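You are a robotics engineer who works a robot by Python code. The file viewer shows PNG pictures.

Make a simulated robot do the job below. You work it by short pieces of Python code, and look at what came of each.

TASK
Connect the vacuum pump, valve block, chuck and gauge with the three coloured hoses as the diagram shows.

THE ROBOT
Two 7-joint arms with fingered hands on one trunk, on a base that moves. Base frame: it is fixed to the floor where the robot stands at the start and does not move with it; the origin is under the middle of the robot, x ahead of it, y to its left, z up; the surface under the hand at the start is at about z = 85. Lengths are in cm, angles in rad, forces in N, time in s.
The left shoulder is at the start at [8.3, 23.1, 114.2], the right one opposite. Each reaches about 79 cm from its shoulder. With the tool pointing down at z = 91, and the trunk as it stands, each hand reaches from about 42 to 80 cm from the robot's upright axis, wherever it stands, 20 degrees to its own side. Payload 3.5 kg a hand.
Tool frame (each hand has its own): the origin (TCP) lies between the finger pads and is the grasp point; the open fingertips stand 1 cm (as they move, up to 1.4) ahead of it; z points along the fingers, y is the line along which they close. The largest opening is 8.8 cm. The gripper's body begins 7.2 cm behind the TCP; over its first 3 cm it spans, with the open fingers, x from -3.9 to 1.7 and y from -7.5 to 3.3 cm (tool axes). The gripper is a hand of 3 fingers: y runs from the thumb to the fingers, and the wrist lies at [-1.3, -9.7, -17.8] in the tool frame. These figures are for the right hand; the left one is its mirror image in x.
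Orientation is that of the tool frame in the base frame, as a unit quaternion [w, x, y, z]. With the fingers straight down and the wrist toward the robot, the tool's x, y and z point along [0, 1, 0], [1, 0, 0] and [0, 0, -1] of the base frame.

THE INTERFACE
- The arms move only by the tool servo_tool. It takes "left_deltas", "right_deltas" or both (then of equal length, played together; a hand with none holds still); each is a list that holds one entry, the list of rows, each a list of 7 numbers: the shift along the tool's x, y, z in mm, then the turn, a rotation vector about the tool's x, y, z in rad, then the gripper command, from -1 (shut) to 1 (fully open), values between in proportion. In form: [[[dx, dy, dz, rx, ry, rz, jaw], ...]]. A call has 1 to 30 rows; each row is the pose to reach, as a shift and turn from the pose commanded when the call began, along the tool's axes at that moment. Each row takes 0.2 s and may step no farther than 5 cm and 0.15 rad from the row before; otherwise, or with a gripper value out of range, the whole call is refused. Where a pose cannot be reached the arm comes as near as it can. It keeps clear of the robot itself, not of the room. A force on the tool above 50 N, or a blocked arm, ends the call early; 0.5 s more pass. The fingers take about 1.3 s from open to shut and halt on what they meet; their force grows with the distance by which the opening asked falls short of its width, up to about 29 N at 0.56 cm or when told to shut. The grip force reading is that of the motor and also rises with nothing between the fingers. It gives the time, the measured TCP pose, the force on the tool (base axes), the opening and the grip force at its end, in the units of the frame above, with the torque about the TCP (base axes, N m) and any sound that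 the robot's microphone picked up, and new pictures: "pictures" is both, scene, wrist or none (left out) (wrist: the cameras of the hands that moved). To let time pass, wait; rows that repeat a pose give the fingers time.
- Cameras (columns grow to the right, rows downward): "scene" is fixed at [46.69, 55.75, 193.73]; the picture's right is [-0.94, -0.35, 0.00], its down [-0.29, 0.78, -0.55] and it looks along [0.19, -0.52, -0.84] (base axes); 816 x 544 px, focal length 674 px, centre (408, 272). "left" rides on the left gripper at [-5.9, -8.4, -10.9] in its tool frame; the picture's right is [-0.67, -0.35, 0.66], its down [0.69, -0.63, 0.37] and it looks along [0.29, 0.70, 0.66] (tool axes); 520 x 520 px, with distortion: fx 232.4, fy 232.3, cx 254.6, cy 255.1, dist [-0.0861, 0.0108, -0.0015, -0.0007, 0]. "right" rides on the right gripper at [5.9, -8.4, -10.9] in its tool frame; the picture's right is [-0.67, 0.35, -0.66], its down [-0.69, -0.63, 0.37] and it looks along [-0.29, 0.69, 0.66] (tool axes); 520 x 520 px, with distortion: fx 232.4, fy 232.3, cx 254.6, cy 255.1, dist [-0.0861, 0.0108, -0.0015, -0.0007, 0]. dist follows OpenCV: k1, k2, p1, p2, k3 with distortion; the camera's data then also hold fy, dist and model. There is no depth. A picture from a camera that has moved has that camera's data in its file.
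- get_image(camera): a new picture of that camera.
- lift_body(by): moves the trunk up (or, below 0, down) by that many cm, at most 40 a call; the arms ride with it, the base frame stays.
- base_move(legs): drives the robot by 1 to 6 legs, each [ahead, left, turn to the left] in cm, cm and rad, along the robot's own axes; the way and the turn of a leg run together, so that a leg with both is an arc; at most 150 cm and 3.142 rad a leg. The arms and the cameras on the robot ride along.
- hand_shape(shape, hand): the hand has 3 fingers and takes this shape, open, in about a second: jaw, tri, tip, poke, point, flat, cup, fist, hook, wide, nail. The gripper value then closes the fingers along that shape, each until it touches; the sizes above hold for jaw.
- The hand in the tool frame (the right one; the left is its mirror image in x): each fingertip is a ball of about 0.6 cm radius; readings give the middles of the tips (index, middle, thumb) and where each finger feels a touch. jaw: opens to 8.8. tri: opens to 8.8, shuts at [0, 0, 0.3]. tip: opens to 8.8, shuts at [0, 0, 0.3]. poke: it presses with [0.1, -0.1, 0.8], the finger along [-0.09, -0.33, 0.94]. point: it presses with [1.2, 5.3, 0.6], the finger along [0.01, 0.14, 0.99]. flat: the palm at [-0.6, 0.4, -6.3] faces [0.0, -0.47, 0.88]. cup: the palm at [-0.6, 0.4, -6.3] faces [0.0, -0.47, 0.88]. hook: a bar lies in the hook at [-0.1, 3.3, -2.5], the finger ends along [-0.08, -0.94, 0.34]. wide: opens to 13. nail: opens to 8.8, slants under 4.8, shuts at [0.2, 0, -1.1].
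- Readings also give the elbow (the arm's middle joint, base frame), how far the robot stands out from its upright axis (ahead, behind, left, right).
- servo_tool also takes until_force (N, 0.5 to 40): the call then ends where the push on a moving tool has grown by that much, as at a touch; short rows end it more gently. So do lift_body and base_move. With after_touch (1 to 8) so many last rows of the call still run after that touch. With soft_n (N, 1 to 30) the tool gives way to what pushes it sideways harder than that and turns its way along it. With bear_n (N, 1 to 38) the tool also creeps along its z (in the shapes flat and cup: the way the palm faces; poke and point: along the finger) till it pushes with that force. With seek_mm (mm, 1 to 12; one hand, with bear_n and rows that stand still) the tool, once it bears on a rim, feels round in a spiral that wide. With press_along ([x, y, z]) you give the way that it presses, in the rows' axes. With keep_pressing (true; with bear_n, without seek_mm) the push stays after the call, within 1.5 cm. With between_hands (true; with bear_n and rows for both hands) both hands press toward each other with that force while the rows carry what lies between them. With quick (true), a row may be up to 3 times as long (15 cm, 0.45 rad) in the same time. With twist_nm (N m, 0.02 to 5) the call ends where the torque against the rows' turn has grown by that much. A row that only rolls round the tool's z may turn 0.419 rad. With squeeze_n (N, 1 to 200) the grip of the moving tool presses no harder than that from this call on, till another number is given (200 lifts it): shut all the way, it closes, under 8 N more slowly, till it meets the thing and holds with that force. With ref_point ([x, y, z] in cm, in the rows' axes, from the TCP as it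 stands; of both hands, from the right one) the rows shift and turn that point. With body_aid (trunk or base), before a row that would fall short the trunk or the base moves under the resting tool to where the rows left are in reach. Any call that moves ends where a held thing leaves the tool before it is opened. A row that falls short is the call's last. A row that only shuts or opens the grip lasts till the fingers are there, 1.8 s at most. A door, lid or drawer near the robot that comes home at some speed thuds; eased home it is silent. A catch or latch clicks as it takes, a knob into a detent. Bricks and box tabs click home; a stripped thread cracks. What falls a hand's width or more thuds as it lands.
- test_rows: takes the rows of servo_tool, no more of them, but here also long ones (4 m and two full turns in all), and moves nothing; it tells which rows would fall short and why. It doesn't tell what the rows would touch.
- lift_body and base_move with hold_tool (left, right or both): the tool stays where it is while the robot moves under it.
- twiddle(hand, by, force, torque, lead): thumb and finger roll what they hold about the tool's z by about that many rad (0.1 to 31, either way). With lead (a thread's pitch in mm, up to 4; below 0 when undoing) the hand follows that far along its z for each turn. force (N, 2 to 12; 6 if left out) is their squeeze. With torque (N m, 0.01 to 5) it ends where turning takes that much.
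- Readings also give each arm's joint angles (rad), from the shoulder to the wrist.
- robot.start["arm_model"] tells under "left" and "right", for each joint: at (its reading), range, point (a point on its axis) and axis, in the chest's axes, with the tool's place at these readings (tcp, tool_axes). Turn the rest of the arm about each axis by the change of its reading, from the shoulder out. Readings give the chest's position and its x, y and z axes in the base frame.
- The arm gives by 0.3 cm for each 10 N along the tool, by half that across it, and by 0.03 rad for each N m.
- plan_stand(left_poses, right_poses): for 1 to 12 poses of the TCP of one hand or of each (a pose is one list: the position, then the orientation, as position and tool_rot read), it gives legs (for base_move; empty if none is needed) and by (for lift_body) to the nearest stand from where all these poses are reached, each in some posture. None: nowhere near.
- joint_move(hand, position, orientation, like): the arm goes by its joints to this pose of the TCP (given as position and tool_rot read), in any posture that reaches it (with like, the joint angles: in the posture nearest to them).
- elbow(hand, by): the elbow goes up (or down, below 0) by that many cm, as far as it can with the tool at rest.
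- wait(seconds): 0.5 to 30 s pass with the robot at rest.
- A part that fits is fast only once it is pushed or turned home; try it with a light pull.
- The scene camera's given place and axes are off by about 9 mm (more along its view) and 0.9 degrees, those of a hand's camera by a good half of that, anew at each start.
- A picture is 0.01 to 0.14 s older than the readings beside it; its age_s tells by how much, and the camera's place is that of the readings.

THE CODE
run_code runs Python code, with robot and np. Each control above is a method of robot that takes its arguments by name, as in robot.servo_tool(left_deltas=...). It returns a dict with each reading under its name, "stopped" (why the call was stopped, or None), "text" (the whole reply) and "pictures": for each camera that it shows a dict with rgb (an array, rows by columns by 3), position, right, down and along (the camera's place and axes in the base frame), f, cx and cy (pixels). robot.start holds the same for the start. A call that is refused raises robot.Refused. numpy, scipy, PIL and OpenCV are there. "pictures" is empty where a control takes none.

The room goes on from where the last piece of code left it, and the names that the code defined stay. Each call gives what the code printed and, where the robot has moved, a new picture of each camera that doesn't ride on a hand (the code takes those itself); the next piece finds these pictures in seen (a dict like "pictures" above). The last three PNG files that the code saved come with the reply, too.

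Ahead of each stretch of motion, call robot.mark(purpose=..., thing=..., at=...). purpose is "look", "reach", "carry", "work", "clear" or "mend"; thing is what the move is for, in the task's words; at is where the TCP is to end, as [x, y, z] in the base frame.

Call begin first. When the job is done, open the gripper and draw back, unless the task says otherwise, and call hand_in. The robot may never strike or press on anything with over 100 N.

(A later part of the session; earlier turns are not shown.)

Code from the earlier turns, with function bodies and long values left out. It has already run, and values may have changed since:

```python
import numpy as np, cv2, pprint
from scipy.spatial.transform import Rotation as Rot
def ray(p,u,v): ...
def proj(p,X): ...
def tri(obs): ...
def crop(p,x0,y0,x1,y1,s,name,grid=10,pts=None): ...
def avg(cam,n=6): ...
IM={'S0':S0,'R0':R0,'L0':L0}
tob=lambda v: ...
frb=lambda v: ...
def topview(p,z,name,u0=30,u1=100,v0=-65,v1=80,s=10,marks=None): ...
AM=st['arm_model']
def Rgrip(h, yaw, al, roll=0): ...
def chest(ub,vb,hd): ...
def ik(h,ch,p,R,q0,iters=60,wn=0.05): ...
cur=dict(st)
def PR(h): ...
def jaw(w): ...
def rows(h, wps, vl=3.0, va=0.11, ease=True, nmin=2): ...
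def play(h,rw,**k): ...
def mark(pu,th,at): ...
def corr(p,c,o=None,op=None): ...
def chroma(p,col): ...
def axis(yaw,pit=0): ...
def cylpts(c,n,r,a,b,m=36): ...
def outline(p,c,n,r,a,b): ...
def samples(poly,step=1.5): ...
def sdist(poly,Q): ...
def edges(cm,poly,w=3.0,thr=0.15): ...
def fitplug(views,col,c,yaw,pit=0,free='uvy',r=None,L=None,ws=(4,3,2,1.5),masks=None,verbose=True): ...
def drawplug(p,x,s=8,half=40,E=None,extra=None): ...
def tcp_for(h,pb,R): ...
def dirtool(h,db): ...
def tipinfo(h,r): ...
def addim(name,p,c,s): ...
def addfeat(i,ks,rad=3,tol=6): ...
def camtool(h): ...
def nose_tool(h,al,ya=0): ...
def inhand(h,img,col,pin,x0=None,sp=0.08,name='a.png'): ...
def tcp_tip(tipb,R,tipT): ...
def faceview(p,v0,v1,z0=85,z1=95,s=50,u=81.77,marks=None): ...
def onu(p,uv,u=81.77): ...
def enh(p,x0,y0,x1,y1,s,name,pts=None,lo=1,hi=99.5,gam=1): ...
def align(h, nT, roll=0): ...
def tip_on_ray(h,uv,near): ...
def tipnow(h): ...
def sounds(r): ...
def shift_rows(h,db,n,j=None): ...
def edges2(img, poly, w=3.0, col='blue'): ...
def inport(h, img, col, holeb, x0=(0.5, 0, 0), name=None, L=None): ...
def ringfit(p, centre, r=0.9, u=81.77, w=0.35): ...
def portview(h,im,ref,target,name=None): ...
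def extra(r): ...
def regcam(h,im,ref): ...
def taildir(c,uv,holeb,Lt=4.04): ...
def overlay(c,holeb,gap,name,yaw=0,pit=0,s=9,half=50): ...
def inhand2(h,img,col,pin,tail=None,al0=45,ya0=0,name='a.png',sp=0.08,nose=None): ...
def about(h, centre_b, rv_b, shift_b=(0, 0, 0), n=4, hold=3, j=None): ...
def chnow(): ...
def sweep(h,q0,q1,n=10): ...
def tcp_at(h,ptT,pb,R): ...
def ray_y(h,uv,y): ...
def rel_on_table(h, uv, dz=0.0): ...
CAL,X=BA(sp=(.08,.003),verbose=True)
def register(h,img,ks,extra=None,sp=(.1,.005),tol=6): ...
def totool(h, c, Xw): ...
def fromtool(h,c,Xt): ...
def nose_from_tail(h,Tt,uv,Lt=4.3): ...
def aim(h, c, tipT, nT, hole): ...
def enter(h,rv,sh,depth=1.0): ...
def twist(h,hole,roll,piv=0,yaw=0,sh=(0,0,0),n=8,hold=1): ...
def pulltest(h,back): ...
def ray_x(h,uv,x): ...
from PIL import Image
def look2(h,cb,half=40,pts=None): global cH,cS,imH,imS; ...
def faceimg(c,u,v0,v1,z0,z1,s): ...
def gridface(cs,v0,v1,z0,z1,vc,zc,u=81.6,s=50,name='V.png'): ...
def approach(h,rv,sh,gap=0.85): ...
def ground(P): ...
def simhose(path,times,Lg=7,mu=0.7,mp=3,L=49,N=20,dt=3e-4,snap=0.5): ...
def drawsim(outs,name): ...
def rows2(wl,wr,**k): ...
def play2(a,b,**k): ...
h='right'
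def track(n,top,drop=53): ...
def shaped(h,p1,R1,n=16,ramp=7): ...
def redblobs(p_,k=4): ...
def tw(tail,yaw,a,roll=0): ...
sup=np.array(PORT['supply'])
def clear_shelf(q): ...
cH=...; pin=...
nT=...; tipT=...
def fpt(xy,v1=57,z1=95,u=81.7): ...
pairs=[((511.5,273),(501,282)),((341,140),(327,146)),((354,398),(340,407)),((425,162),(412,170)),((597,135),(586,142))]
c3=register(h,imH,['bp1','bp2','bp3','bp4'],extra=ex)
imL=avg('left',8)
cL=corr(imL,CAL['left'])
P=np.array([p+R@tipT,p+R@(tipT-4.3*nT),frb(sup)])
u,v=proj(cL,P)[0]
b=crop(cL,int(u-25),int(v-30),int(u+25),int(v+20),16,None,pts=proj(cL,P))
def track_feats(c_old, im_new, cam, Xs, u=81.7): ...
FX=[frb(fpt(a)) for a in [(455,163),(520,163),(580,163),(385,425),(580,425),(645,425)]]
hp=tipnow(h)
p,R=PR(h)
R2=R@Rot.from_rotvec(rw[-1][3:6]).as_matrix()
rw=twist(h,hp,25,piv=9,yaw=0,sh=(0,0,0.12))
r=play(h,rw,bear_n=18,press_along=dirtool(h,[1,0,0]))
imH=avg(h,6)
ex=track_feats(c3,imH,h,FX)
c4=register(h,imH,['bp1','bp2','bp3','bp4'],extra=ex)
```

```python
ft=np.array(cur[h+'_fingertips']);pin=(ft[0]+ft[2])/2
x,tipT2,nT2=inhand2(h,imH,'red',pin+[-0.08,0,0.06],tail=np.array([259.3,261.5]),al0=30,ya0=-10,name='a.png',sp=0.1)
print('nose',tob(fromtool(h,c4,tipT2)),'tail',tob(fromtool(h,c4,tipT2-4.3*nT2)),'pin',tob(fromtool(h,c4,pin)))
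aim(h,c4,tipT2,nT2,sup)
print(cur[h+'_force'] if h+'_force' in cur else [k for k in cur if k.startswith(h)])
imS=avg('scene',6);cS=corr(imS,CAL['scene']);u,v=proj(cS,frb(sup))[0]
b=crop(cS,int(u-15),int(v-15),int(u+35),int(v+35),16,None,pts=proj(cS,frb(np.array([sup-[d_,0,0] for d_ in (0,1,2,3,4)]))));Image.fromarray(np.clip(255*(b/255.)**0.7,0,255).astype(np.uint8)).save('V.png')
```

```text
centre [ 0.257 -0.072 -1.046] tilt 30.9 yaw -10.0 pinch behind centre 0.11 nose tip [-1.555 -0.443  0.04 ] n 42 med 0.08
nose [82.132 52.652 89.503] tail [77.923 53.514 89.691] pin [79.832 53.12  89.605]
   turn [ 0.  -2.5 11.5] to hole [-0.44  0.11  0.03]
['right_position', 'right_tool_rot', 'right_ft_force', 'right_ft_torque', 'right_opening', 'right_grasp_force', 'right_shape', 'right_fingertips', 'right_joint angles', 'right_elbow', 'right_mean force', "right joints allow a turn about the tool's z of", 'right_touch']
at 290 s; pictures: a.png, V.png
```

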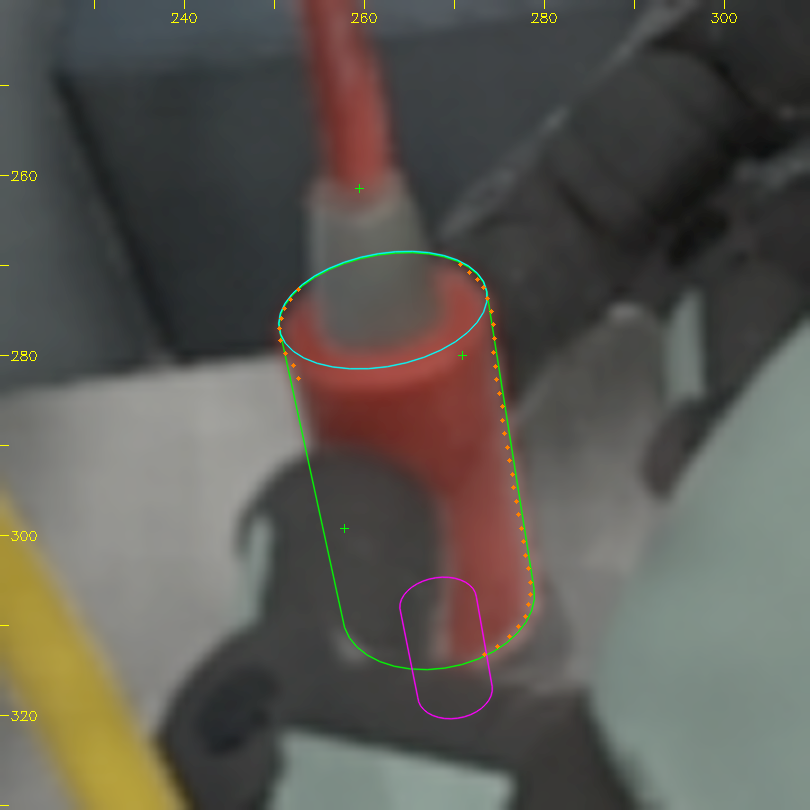

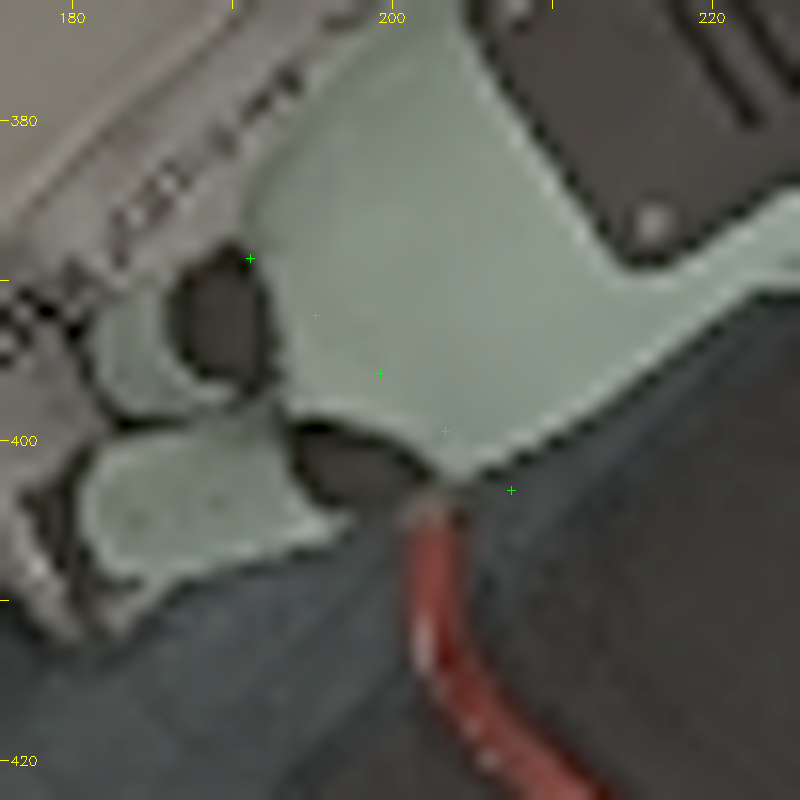

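```python
hp=np.array([81.57,53.0,89.52])
mark('mend','red hose',tob(PR(h)[0])+[0.3,-0.45,0])
rw=twist(h,hp,-5,piv=0,yaw=5,sh=(0,-0.28,-0.06),n=4,hold=1)
r=play(h,rw,bear_n=15,press_along=dirtool(h,[1,0,0]));tipinfo(h,r);print(r.get('heard'),tob(r[h+'_ft_force']))
imH=avg(h,6);ex=track_feats(c3,imH,h,FX);c4=register(h,imH,['bp1','bp2','bp3','bp4'],extra=ex)
overlay(c4,sup,0.05 if r.get('heard') else 0.45,'b.png');
ft=np.array(cur[h+'_fingertips']);pin=(ft[0]+ft[2])/2
x,tipT2,nT2=inhand2(h,imH,'red',pin+[-0.08,0,0.06],al0=30,ya0=-4,name='a.png',sp=0.1)
print('nose',tob(fromtool(h,c4,tipT2)),'tail',tob(fromtool(h,c4,tipT2-4.3*nT2)),'pin',tob(fromtool(h,c4,pin)))
```

```text
end wrist [ 73.2  39.6 101.9] camera [70.5 43.  92.8]
right t 291.0 stop None | tcp [81.251 53.121 88.71 ] F [-11.857   5.207  -3.6  ] open 0.77 grip 24.0
   q [1.752, 0.379, -1.937, 0.78, 0.03, 0.517, 0.939] elbow [ 50.5  25.3 112.2] stand [12.2 47.2] -0.2 chest z 112.13
   tips [[0.27, 1.04, -1.05], [-0.66, -0.2, -4.91], [0.38, -1.14, -1.18]] touch [[0.11, 0.65, -0.69], None, [0.28, -0.72, -1.03]] 
   bench [[80.43, 53.9, 89.7], [80.39, 51.76, 89.22]]
snap [-11.857   5.207  -3.6  ]
   reg 7 [ 0.058  0.124 -0.052 -0.006  0.002 -0.002] 0.7
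centre [ 0.243 -0.03  -1.026] tilt 30.5 yaw -6.8 pinch behind centre 0.01 nose tip [-1.592 -0.283  0.055] n 42 med 0.14
nose [82.499 52.6   89.496] tail [78.209 52.876 89.565] pin [80.244 52.704 89.558]
at 291 s; pictures: scene, b.png, a.png
```

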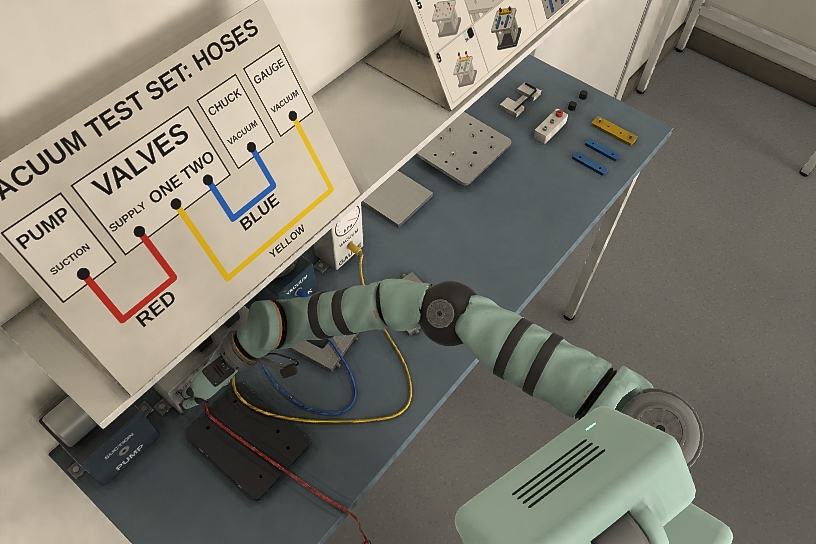

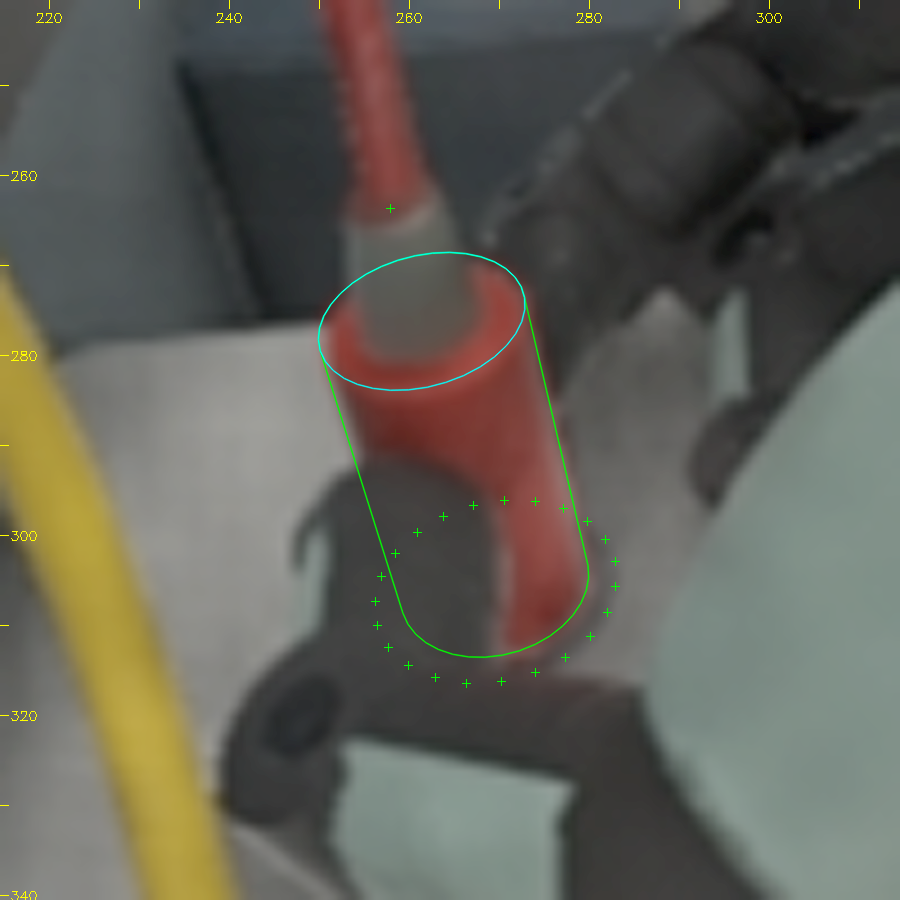

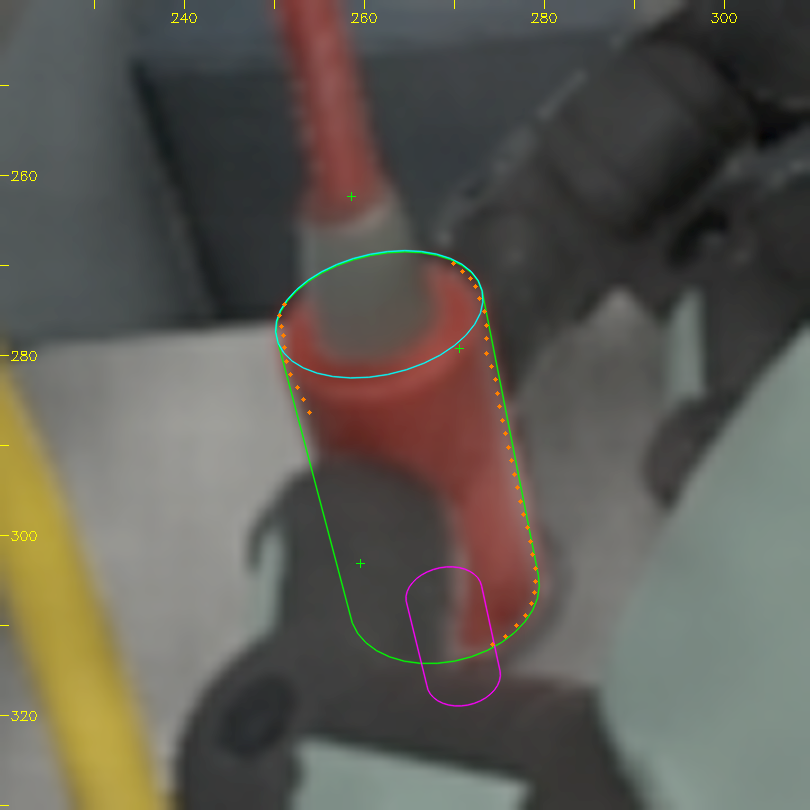

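```python
mark('work','red hose',tob(PR(h)[0])+[-0.5,0,0])
f=pulltest(h,1.1);tipinfo(h,cur)
imH=avg(h,4);ex=track_feats(c3,imH,h,FX);c4=register(h,imH,['bp1','bp2','bp3','bp4'],extra=ex);overlay(c4,sup,0.05,'b.png');
if f>2.5:
    mark('clear','red hose',[52,20,96])
    d=np.array(dirtool(h,[1,0,0]))*3
    r=play(h,[[*map(float,d),0,0,0,-1],[*map(float,d),0,0,0,jaw(2.3)],[*map(float,d),0,0,0,jaw(2.3)]]);tipinfo(h,r)
    p,R=PR(h);pb=tob(p)
    wp=[(pb+[-1.0,-0.5,2.2],None,None),(pb+[-6,-3,6.5],Rgrip(h,4,35,10),None),([63,36,98],Rgrip(h,18,38),None),([52,20,96],Rgrip(h,25,38),None)]
    rwR=rows(h,wp,vl=2.8,va=0.1);print(len(rwR),robot.test_rows(right_deltas=[rwR])['text'][:300])
imL=avg('left',6);cL=corr(imL,CAL['left']);print(redblobs(imL,4))
Image.fromarray(cv2.resize(imL['rgb'],None,fx=1.7,fy=1.7,interpolation=cv2.INTER_CUBIC)).save('L.png')
print(cur['stands out'],cur['chest position'],tob(cur['chest position']))
```

```text
right t 292.3 stop None | tcp [80.744 52.903 88.55 ] F [ 5.194  2.116 -5.   ] open 0.58 grip 23.9
   q [1.765, 0.422, -1.927, 0.878, 0.044, 0.445, 0.951] elbow [ 50.7  24.3 113.1] stand [12.2 47.2] -0.2 chest z 112.17
   pull [ 4.919  2.635 -4.65 ] None
   tips [[0.24, 0.95, -0.99], [-0.66, -0.2, -4.91], [0.06, -1.01, -1.26]] touch [[0.05, 0.61, -0.68], None, [0.04, -0.66, -1.02]] 
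   bench [[79.99, 53.61, 89.48], [80.1, 51.63, 89.32]]
   reg 9 [ 0.044  0.148 -0.163 -0.007  0.    -0.   ] 0.72
right t 293.9 stop None | tcp [80.751 52.853 88.89 ] F [-0.916 -0.106 -0.2  ] open 2.33 grip 0.1
   q [1.763, 0.415, -1.93, 0.857, 0.04, 0.463, 0.948] elbow [ 50.8  24.4 113.1] stand [12.2 47.2] -0.2 chest z 112.3
   tips [[0.21, 1.8, -1.06], [-0.72, -0.27, -4.03], [0.2, -1.9, -1.07]] touch None 
   bench [[79.94, 54.36, 90.1], [80.13, 50.78, 89.21]]
19 every row is in reach
right fingertips at the last pose, as now bent (base frame): [[54.7, 3.6, 96.7], [53.8, 1.4, 99.6], [55.0, 0.0, 96.8]]
[([225.5, 155.5], 16)]
[69.3, 25.3, 56.6, 30.4] [29.2, 39.94, 112.3] [ 14.523  47.296 112.3  ]
at 294 s; pictures: scene, b.png, L.png
```

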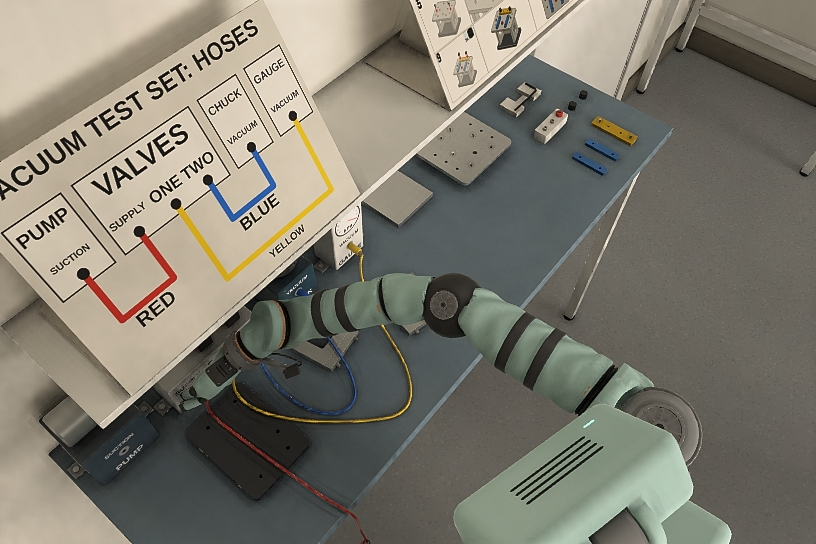

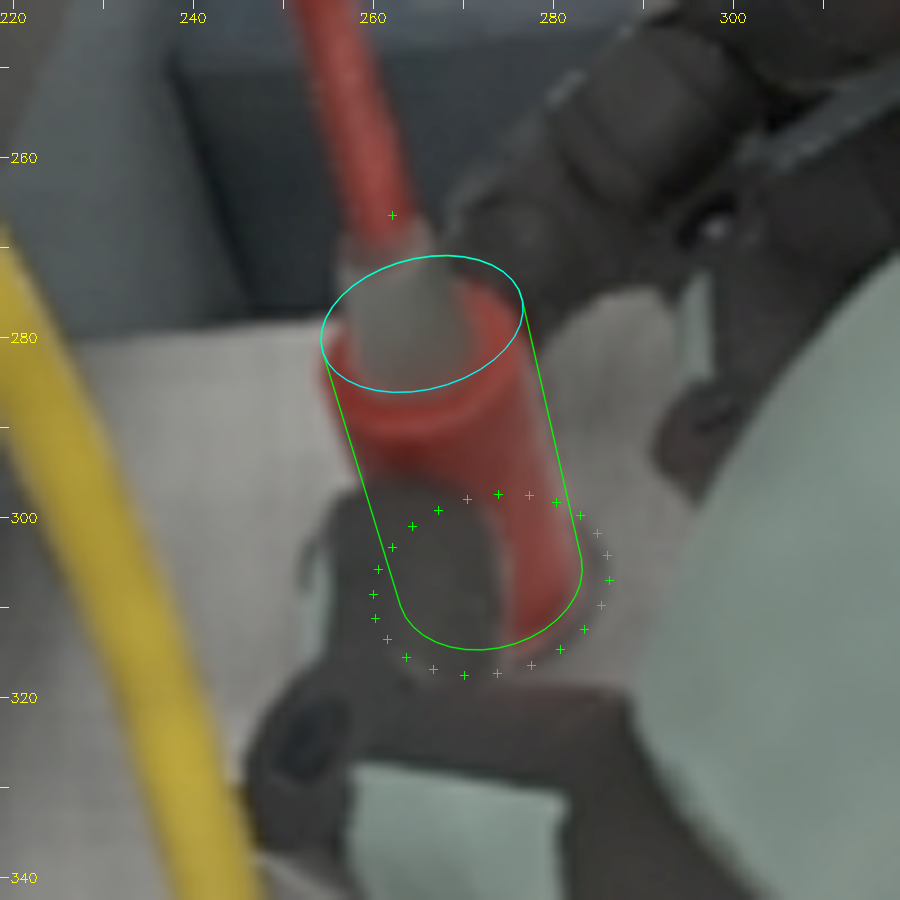

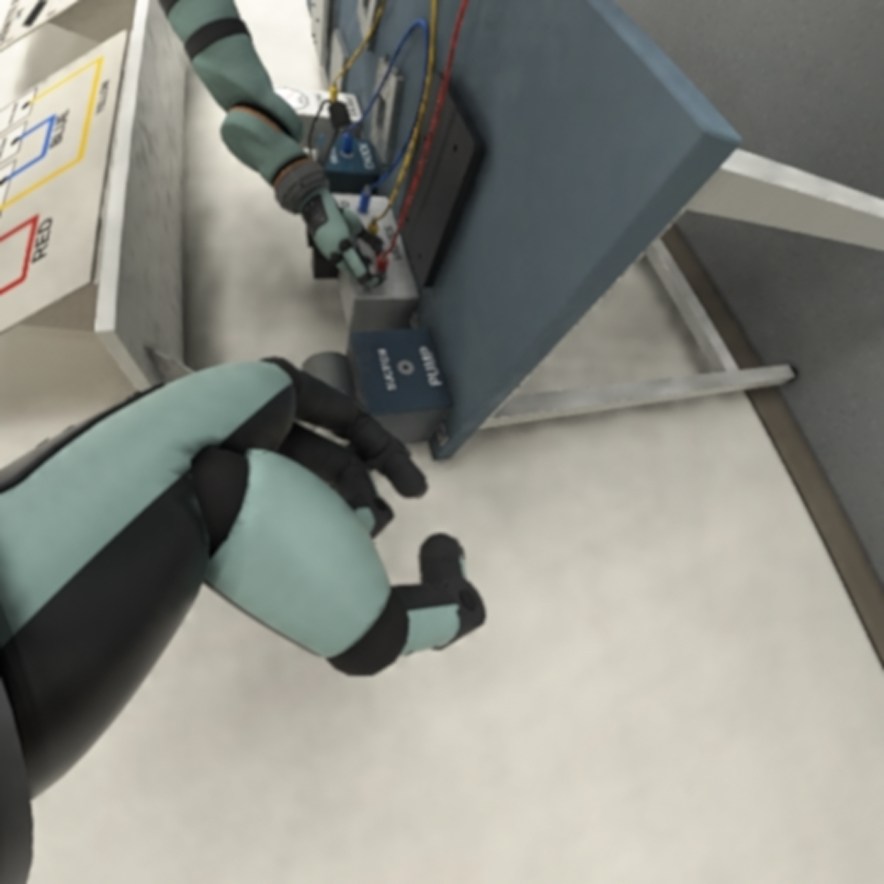

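```python
r=play('right',rwR);print(r.get('heard'))
imR=avg('right',8);cR=corr(imR,CAL['right']);imS=avg('scene',4);cS=corr(imS,CAL['scene'])
print(redblobs(imR,3))
Image.fromarray(cv2.resize(imR['rgb'],None,fx=2,fy=2,interpolation=cv2.INTER_CUBIC)).save('R.png')
```

```text
right t 298.8 stop None | tcp [52.126 20.029 96.05 ] F [-0.818 -0.389 -0.4  ] open 2.33 grip 0.1
   q [2.136, 1.918, -2.255, 2.203, -0.756, 0.803, 0.667] elbow [ 23.2  -5.  121.9] stand [12.2 47.2] -0.2 chest z 112.17
None
[([178.2, 198.1], 38), ([220.5, 204.0], 18)]
at 299 s; pictures: scene, R.png
```

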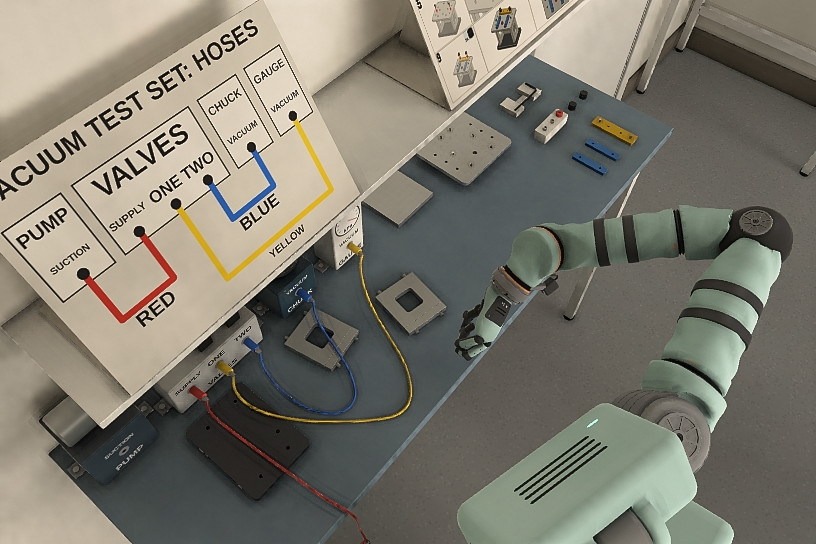

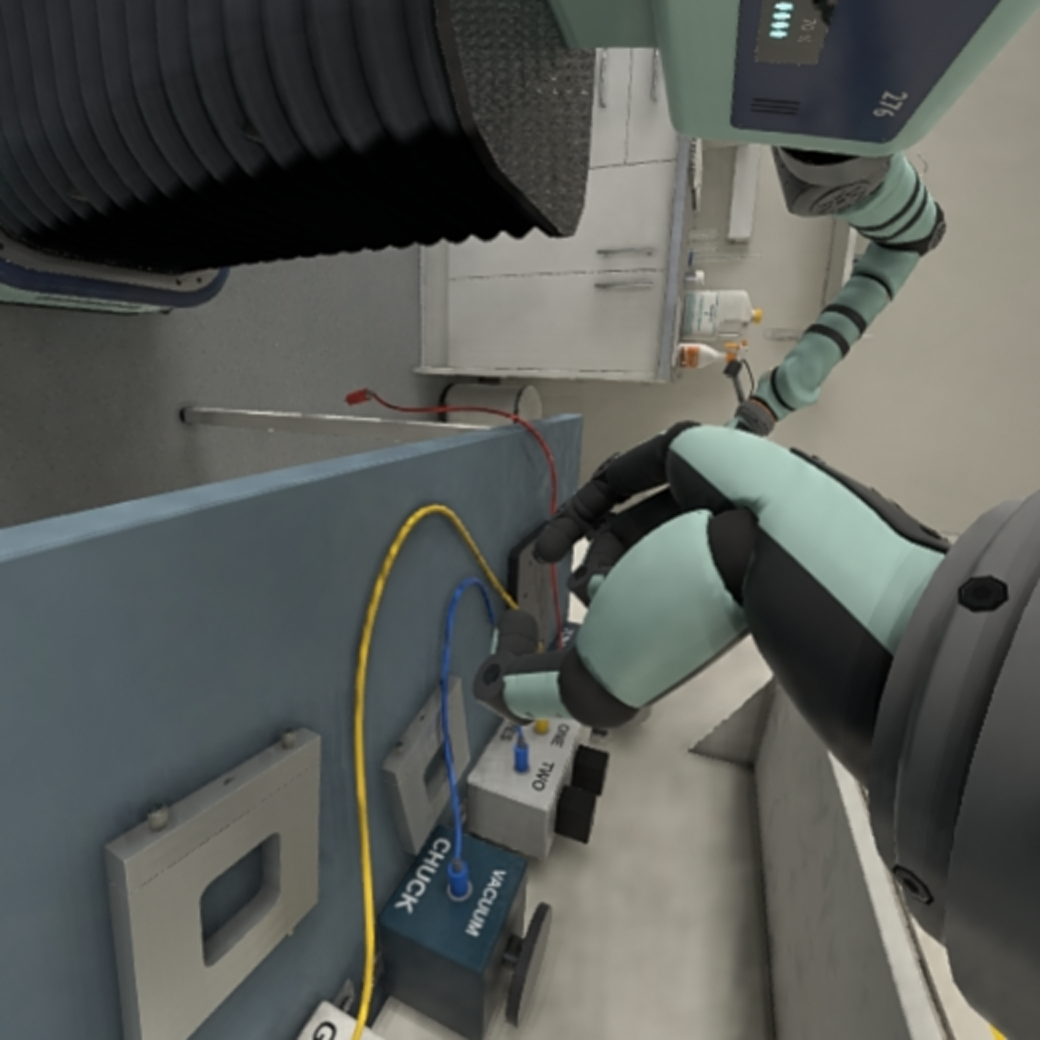

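```python
a=crop(cR,165,180,215,215,18,None);b=crop(cS,340,509,390,544,18,None)
Image.fromarray(np.hstack([np.clip(255*(i/255.)**0.7,0,255).astype(np.uint8) for i in (a,b)])).save('V.png')
def onv(c,uv,v):
    o,d=ray(c,*uv);o=tob(o);d=tob(d);return o+d*(v-o[1])/d[1]
for v in (48,50,52): print(v,onv(cR,(178.5,198.5),v).round(1),onv(cR,(185.5,197),v).round(1))
for uv in [(287,117),(271,113),(228,75),(150,130),(112,137)]:
    print(uv,[onv(cR,uv,v).round(0).tolist() for v in (30,38,47,56,64)])
```

```text
48 [47.3 48.  66.5] [46.9 48.  68.4]
50 [47.4 50.  64.8] [47.  50.  66.8]
52 [47.5 52.  63.1] [47.1 52.  65.2]
(287, 117) [[38.0, 30.0, 95.0], [36.0, 38.0, 92.0], [33.0, 47.0, 90.0], [31.0, 56.0, 87.0], [28.0, 64.0, 85.0]]
(271, 113) [[38.0, 30.0, 93.0], [35.0, 38.0, 90.0], [33.0, 47.0, 87.0], [30.0, 56.0, 84.0], [27.0, 64.0, 81.0]]
(228, 75) [[34.0, 30.0, 88.0], [30.0, 38.0, 84.0], [26.0, 47.0, 79.0], [21.0, 56.0, 74.0], [17.0, 64.0, 70.0]]
(150, 130) [[38.0, 30.0, 78.0], [36.0, 38.0, 70.0], [33.0, 47.0, 60.0], [31.0, 56.0, 51.0], [28.0, 64.0, 43.0]]
(112, 137) [[39.0, 30.0, 71.0], [36.0, 38.0, 60.0], [34.0, 47.0, 48.0], [31.0, 56.0, 36.0], [29.0, 64.0, 26.0]]
at 299 s; pictures: V.png
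```

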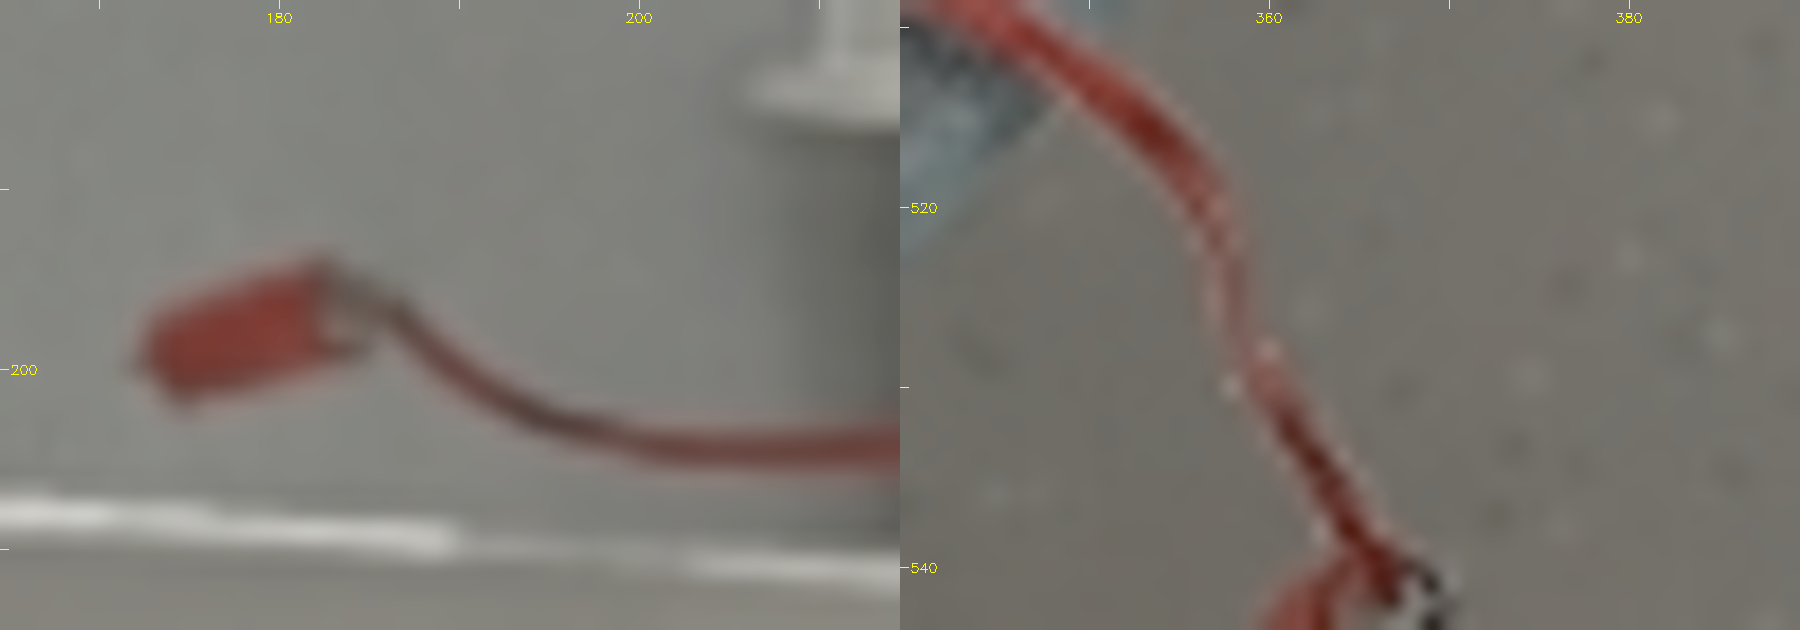

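```python
Tl,e_=tri([(cR,186,196.7),(cS,366.5,541.5)]);print('tail',tob(Tl),e_)
h='left'
import itertools
HP=np.array([p_ for p_ in itertools.product((-2,2.4),(-5.0,5.5),(-7,-2))]+[p_ for p_ in itertools.product((-1.7,3.9),(-7.5,3.3),(-10.2,-7.2))]+[(0,0,0)]+[(-5.9,-8.4,-10.9)])
HRAD=np.r_[np.zeros(17),2.5]
def boxd(P,lo,hi): return np.linalg.norm(np.maximum(np.maximum(np.array(lo)-P,P-np.array(hi)),0),axis=1)
def clearance(pb,R_,pts,stand):
    P=np.vstack([tob(frb(pb)+HP@R_.T),pts[3]+np.linspace(0,1,8)[:,None]*(pts[5]-pts[3])]);r_=np.r_[HRAD,np.full(8,5.5)]
    return {k:round(float((boxd(P,lo,hi)-r_).min()),1) for k,(lo,hi) in dict(top=((49.7,-60,82),(95,74.6,85.2)),rail=((51,-60,76),(95,72,82)),leg=((50.3,67.4,0),(54.7,71.8,82)),col=((stand[0]-19,stand[1]-17,0),(stand[0]+19.5,stand[1]+17,89))).items()}
def chain(stand,W,q,wn=0.02,n=5):
    ch=chest(*stand);prev=None
    for w in W:
        w=np.array(w,float)
        for s in ([1] if prev is None else np.linspace(0,1,n+1)[1:]):
            c_=w if prev is None else prev+(w-prev)*s
            R_=Rgrip('left',c_[3],c_[4]);q,e,pts,m=ik('left',ch,frb(c_[:3]),R_,q,wn=wn,iters=25)
        prev=w;print(w,q.round(2),'e %.1f m %.2f'%(e,m),'elb',pts[3].round(0),'wr',pts[5].round(0),clearance(w[:3],R_,pts,stand))
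    return q
st_=(0,47.2,0)
W=[(45.4,87.5,99,28,38),(43,82,86,50,5),(42,72,72,72,-35),(44,60,66,80,-55),(47.3,50,65,80,-55),(41,54,68,72,-50),(39.5,57,80,68,-20),(42,61,92,62,25),(50,65,94,40,36),(58,66.3,92,8,34)]
q=chain(st_,W,cur['left_joint angles'])
chain((12,47.2,0),[(70,66.3,92,8,34),(75,66.3,89,0,30),(80.8,66.3,88.8,0,30)],q);
```

```text
tail [47.075 49.249 67.573] [0.14, 0.14]
[45.4 87.5 99.  28.  38. ] [ 0.56  2.2  -0.75  2.18  2.5  -0.16 -1.43] e 0.0 m 0.33 elb [  8.  96. 128.] wr [ 32.  91. 114.] {'top': 16.2, 'rail': 20.4, 'leg': 20.4, 'col': 29.3}
[43. 82. 86. 50.  5.] [-0.74  2.27  0.27  2.03  2.6  -0.06 -0.91] e 0.0 m 0.27 elb [ 18.  95. 125.] wr [ 35.  88. 104.] {'top': 5.2, 'rail': 9.2, 'leg': 8.9, 'col': 20.7}
[ 42.  72.  72.  72. -35.] [-1.15  2.57  0.4   1.72  1.35  0.87  0.65] e 18.2 m 0.00 elb [ 26.  90. 122.] wr [39. 89. 96.] {'top': 3.3, 'rail': 3.1, 'leg': 2.5, 'col': 16.5}
[ 44.  60.  66.  80. -55.] [-1.15  2.57  0.47  1.77  1.44  1.41  0.47] e 38.0 m 0.00 elb [ 26.  90. 122.] wr [40. 86. 97.] {'top': 8.8, 'rail': 3.7, 'leg': 1.2, 'col': 14.9}
[ 47.3  50.   65.   80.  -55. ] [-1.15  2.57  0.59  1.82  1.65  1.4   0.35] e 45.1 m 0.00 elb [ 26.  90. 122.] wr [40. 83. 98.] {'top': 8.9, 'rail': 3.8, 'leg': 7.5, 'col': 18.0}
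[ 41.  54.  68.  72. -50.] [-1.15  2.57  0.56  1.88  1.59  1.16  0.37] e 34.7 m 0.00 elb [ 26.  90. 122.] wr [39. 82. 97.] {'top': 7.1, 'rail': 4.0, 'leg': 5.5, 'col': 12.4}
[ 39.5  57.   80.   68.  -20. ] [-1.15  2.57  0.81  2.17  2.86  0.59 -0.74] e 11.0 m 0.00 elb [ 26.  90. 122.] wr [ 35.  72. 101.] {'top': 3.4, 'rail': 5.3, 'leg': 8.8, 'col': 9.5}
[42. 61. 92. 62. 25.] [-0.5   2.57  0.75  2.51  2.86  1.29 -1.75] e 23.3 m 0.00 elb [ 21.  87. 133.] wr [ 28.  66. 114.] {'top': 8.8, 'rail': 12.2, 'leg': 14.5, 'col': 12.2}
[50. 65. 94. 40. 36.] [-0.54  2.57  0.44  2.26  2.86  0.76 -1.67] e 9.7 m 0.00 elb [ 21.  88. 131.] wr [ 35.  74. 111.] {'top': 8.8, 'rail': 12.0, 'leg': 12.2, 'col': 17.0}
[58.  66.3 92.   8.  34. ] [-1.14  2.57  0.97  1.67  2.62 -0.17 -1.47] e 2.7 m 0.00 elb [ 26.  89. 123.] wr [ 48.  77. 108.] {'top': 6.8, 'rail': 10.0, 'leg': 10.5, 'col': 26.7}
[70.  66.3 92.   8.  34. ] [-1.15  2.57  1.    1.67  2.53 -0.18 -1.38] e 2.4 m 0.00 elb [ 38.  89. 123.] wr [ 60.  76. 108.] {'top': 6.8, 'rail': 10.0, 'leg': 13.6, 'col': 26.7}
[75.  66.3 89.   0.  30. ] [-1.15  2.57  1.18  1.33  2.86 -0.52 -1.75] e 16.5 m 0.00 elb [ 39.  89. 123.] wr [ 65.  80. 117.] {'top': 3.8, 'rail': 7.0, 'leg': 14.4, 'col': 32.7}
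[80.8 66.3 88.8  0.  30. ] [-1.15  2.57  1.27  1.1   2.86 -0.66 -1.74] e 25.0 m 0.00 elb [ 39.  89. 123.] wr [ 67.  85. 122.] {'top': 3.6, 'rail': 6.8, 'leg': 18.2, 'col': 37.2}
at 299 s; pictures: none, as the robot has not moved
```

```python
rng=np.random.default_rng(0);rg=np.array(AM['left']['range']);print(rg)
def sols(stand,w,n=40):
    out=[]
    for i in range(n):
        q,e,pts,m=ik('left',chest(*stand),frb(w[:3]),Rgrip('left',w[3],w[4]),rng.uniform(rg[:,0],rg[:,1])*0.8,iters=80)
        if e<0.1 and m>0.1 and not any(np.abs(q-o[0]).max()<0.6 for o in out): out.append((q,m,pts))
    return sorted(out,key=lambda o:-o[1])
for w in [(47.3,49.5,65.5,80,-55),(44,60,66,80,-55)]:
    print(w)
    for q,m,pts in sols(st_,np.array(w,float)): print('  ',q.round(2),round(m,2),pts[3].round(0))
```

```text
[[-1.152  2.967]
 [-0.401  2.566]
 [-2.566  2.566]
 [ 0.035  2.513]
 [-2.862  2.862]
 [-2.862  2.862]
 [-3.002  3.002]]
(47.3, 49.5, 65.5, 80, -55)
   [ 0.79  0.65 -1.33  1.33  0.68  0.11  1.33] 1.05 [26. 84. 92.]
   [ 0.72  0.63 -1.21  1.32 -0.27  0.09  2.2 ] 0.8 [24. 84. 90.]
   [ 0.96  0.67 -1.62  1.33 -1.65 -0.3  -2.21] 0.79 [29. 84. 95.]
   [ 1.06  0.65 -1.79  1.33  1.46  0.42  0.72] 0.78 [31. 83. 96.]
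   [ 0.3   0.06 -0.14  1.3   1.39 -0.94  0.1 ] 0.47 [13. 72. 82.]
   [ 0.78  0.65 -1.31  1.33 -2.54 -0.1  -1.65] 0.33 [25. 84. 91.]
   [ 0.65  0.6  -1.09  1.32 -1.01  0.14  2.83] 0.17 [23. 84. 89.]
   [ 0.32 -0.23  0.27  1.3  -2.63  1.26  2.43] 0.17 [13. 64. 83.]
(44, 60, 66, 80, -55)
   [ 0.78  0.93 -1.47  1.47  0.71  0.34  1.25] 1.05 [24. 91. 96.]
   [ 0.22  0.52 -0.4   1.45  1.83 -0.74 -0.  ] 0.92 [11. 85. 85.]
   [ 0.55  0.87 -1.1   1.46 -0.33  0.26  2.13] 0.88 [19. 91. 92.]
   [ 0.2  -0.04  0.3   1.44  1.48 -1.44  0.06] 0.37 [10. 70. 81.]
   [ 0.69  0.92 -1.33  1.47 -2.62 -0.28 -1.47] 0.25 [22. 91. 95.]
   [ 0.25  0.58 -0.48  1.45 -1.6   0.67  2.76] 0.24 [12. 86. 86.]
   [ 1.31  0.75 -2.38  1.45 -1.22 -0.95 -1.9 ] 0.19 [ 34.  84. 103.]
at 299 s; pictures: none, as the robot has not moved
```

```python
q0=np.array([0.25,0.35,-0.45,1.33,1.75,-0.65,0.05])
print('forward');q=chain(st_,W[4:],q0,wn=0.01)
chain((12,47.2,0),[(70,66.3,92,8,34),(75,66.3,89,0,30),(80.8,66.3,88.8,0,30)],q,wn=0.01);
print('backward');q=chain(st_,W[4::-1],q0,wn=0.01)
print(cur['left_joint angles'])
```

```text
forward
[ 47.3  50.   65.   80.  -55. ] [ 0.39  0.33 -0.51  1.29  1.6  -0.61  0.1 ] e 0.0 m 0.73 elb [16. 78. 84.] wr [40. 67. 74.] {'top': 6.7, 'rail': 3.8, 'leg': 4.4, 'col': 6.0}
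[ 41.  54.  68.  72. -50.] [ 0.26  0.55 -0.55  1.63  1.52 -0.73  0.28] e 0.0 m 0.88 elb [12. 85. 85.] wr [36. 71. 78.] {'top': 7.1, 'rail': 4.0, 'leg': 5.5, 'col': 8.6}
[ 39.5  57.   80.   68.  -20. ] [ 0.39  0.75 -0.55  2.25  1.05 -1.38  1.12] e 0.0 m 0.27 elb [16. 89. 89.] wr [33. 67. 96.] {'top': 3.4, 'rail': 5.3, 'leg': 8.8, 'col': 8.5}
[42. 61. 92. 62. 25.] [ 0.96  0.79 -0.81  2.45  1.44 -2.48  1.66] e 0.0 m 0.06 elb [30. 87. 98.] wr [ 30.  60. 109.] {'top': 8.8, 'rail': 12.2, 'leg': 14.5, 'col': 12.2}
[50. 65. 94. 40. 36.] [ 0.85  0.96 -0.6   2.3   1.11 -1.75  0.64] e 0.0 m 0.21 elb [ 26.  91. 100.] wr [ 37.  66. 109.] {'top': 8.8, 'rail': 12.0, 'leg': 12.2, 'col': 17.0}
[58.  66.3 92.   8.  34. ] [ 0.87  1.01 -0.55  1.82  1.56 -1.14 -0.55] e 0.0 m 0.69 elb [ 26.  92. 101.] wr [ 48.  75. 107.] {'top': 6.8, 'rail': 10.0, 'leg': 10.5, 'col': 24.5}
[70.  66.3 92.   8.  34. ] [ 0.87  1.01 -0.55  1.82  1.56 -1.14 -0.55] e 0.0 m 0.69 elb [ 38.  92. 101.] wr [ 60.  75. 107.] {'top': 6.8, 'rail': 10.0, 'leg': 13.6, 'col': 24.5}
[75.  66.3 89.   0.  30. ] [ 0.99  0.86 -0.58  1.43  1.81 -1.22 -0.93] e 0.0 m 1.05 elb [ 42.  88. 101.] wr [ 67.  76. 105.] {'top': 3.8, 'rail': 7.0, 'leg': 14.4, 'col': 23.3}
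[80.8 66.3 88.8  0.  30. ] [ 1.15  0.71 -0.58  1.05  1.87 -1.27 -1.13] e 0.0 m 1.00 elb [ 45.  84. 102.] wr [ 73.  76. 105.] {'top': 3.6, 'rail': 6.8, 'leg': 17.4, 'col': 21.7}
backward
[ 47.3  50.   65.   80.  -55. ] [ 0.39  0.33 -0.51  1.29  1.6  -0.61  0.1 ] e 0.0 m 0.73 elb [16. 78. 84.] wr [40. 67. 74.] {'top': 6.7, 'rail': 3.8, 'leg': 4.4, 'col': 6.0}
[ 44.  60.  66.  80. -55.] [ 0.22  0.52 -0.4   1.45  1.83 -0.75 -0.  ] e 0.0 m 0.92 elb [11. 85. 85.] wr [37. 77. 75.] {'top': 8.8, 'rail': 3.7, 'leg': 1.2, 'col': 11.7}
[ 42.  72.  72.  72. -35.] [ 0.15  0.93 -0.33  1.75  1.74 -0.86  0.17] e 0.0 m 0.76 elb [10. 94. 93.] wr [36. 86. 86.] {'top': 3.3, 'rail': 3.1, 'leg': 2.5, 'col': 16.5}
[43. 82. 86. 50.  5.] [ 0.1   1.41 -0.08  2.09  1.64 -1.01  0.08] e 0.0 m 0.43 elb [ 10. 101. 106.] wr [ 35.  88. 104.] {'top': 5.2, 'rail': 9.2, 'leg': 8.9, 'col': 20.7}
[45.4 87.5 99.  28.  38. ] [-0.18  1.42  0.5   2.14  1.76 -1.02 -0.57] e 0.0 m 0.37 elb [  6. 101. 108.] wr [ 32.  91. 114.] {'top': 16.2, 'rail': 20.4, 'leg': 20.4, 'col': 29.3}
[0.515, 2.21, -0.705, 2.183, 2.503, -0.157, -1.421]
at 299 s; pictures: none, as the robot has not moved
```

```python
a=topview(corr(IM['L0'],CAL['left']),0,None,-60,60,-20,120,6);b=topview(cR,0,None,-60,60,-20,120,6)
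Image.fromarray(np.hstack([a,b])).save('V.png')
st_=(2,47.2,0)
W=[(47.4,87.5,99,28,38),(42,82,87,52,5),(40,72,73,76,-35),(41.5,60,66.5,86,-55),(47,53.5,65.7,88,-55),(47.3,49.5,65.5,88,-55),(41,53,68,78,-50),(39.5,56,79,68,-22),(44,60,91,56,14),(52,64.5,94.5,36,34),(60,66.3,92,8,34)]
q=chain(st_,W,np.array([-0.18,1.42,0.5,2.14,1.76,-1.02,-0.57]),wn=0.01)
```

```text
[47.4 87.5 99.  28.  38. ] [-0.18  1.42  0.5   2.14  1.76 -1.02 -0.57] e 0.0 m 0.37 elb [  8. 101. 108.] wr [ 34.  91. 114.] {'top': 15.8, 'rail': 20.0, 'leg': 20.0, 'col': 29.3}
[42. 82. 87. 52.  5.] [-0.12  1.5   0.07  2.2   1.6  -0.91  0.16] e 0.0 m 0.32 elb [  9. 101. 109.] wr [ 34.  88. 105.] {'top': 6.4, 'rail': 10.3, 'leg': 10.0, 'col': 19.2}
[ 40.  72.  73.  76. -35.] [-0.    1.02 -0.32  1.94  1.6  -0.71  0.3 ] e 0.0 m 0.58 elb [ 8. 96. 95.] wr [33. 85. 87.] {'top': 4.3, 'rail': 5.2, 'leg': 4.5, 'col': 13.0}
[ 41.5  60.   66.5  86.  -55. ] [ 0.06  0.59 -0.45  1.66  1.64 -0.52  0.12] e 0.0 m 0.85 elb [ 8. 87. 86.] wr [33. 76. 76.] {'top': 9.4, 'rail': 5.3, 'leg': 2.9, 'col': 9.7}
[ 47.   53.5  65.7  88.  -55. ] [ 0.24  0.42 -0.52  1.5   1.37 -0.48  0.32] e 0.0 m 0.83 elb [14. 82. 84.] wr [38. 69. 75.] {'top': 8.3, 'rail': 3.1, 'leg': 3.4, 'col': 6.4}
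[ 47.3  49.5  65.5  88.  -55. ] [ 0.26  0.32 -0.52  1.46  1.21 -0.48  0.42] e 0.0 m 0.72 elb [14. 79. 83.] wr [38. 65. 75.] {'top': 8.2, 'rail': 3.3, 'leg': 6.9, 'col': 3.6}
[ 41.  53.  68.  78. -50.] [ 0.15  0.51 -0.55  1.75  1.25 -0.65  0.47] e 0.0 m 0.77 elb [11. 84. 84.] wr [35. 69. 78.] {'top': 7.4, 'rail': 4.3, 'leg': 6.4, 'col': 5.7}
[ 39.5  56.   79.   68.  -22. ] [ 0.29  0.67 -0.52  2.27  1.01 -1.4   1.07] e 0.0 m 0.24 elb [15. 88. 87.] wr [33. 67. 95.] {'top': 3.3, 'rail': 5.3, 'leg': 8.9, 'col': 6.2}
[44. 60. 91. 56. 14.] [ 0.82  0.8  -0.63  2.43  1.35 -2.13  1.32] e 0.0 m 0.09 elb [29. 88. 96.] wr [ 34.  63. 109.] {'top': 7.7, 'rail': 11.1, 'leg': 13.2, 'col': 13.1}
[52.  64.5 94.5 36.  34. ] [ 0.81  0.9  -0.5   2.28  1.18 -1.75  0.51] e 0.0 m 0.23 elb [28. 91. 98.] wr [ 39.  67. 110.] {'top': 9.3, 'rail': 12.5, 'leg': 12.8, 'col': 17.6}
[60.  66.3 92.   8.  34. ] [ 0.81  0.91 -0.42  1.82  1.54 -1.27 -0.55] e 0.0 m 0.69 elb [28. 91. 99.] wr [ 50.  75. 107.] {'top': 6.8, 'rail': 10.0, 'leg': 10.7, 'col': 22.8}
at 299 s; pictures: V.png
```

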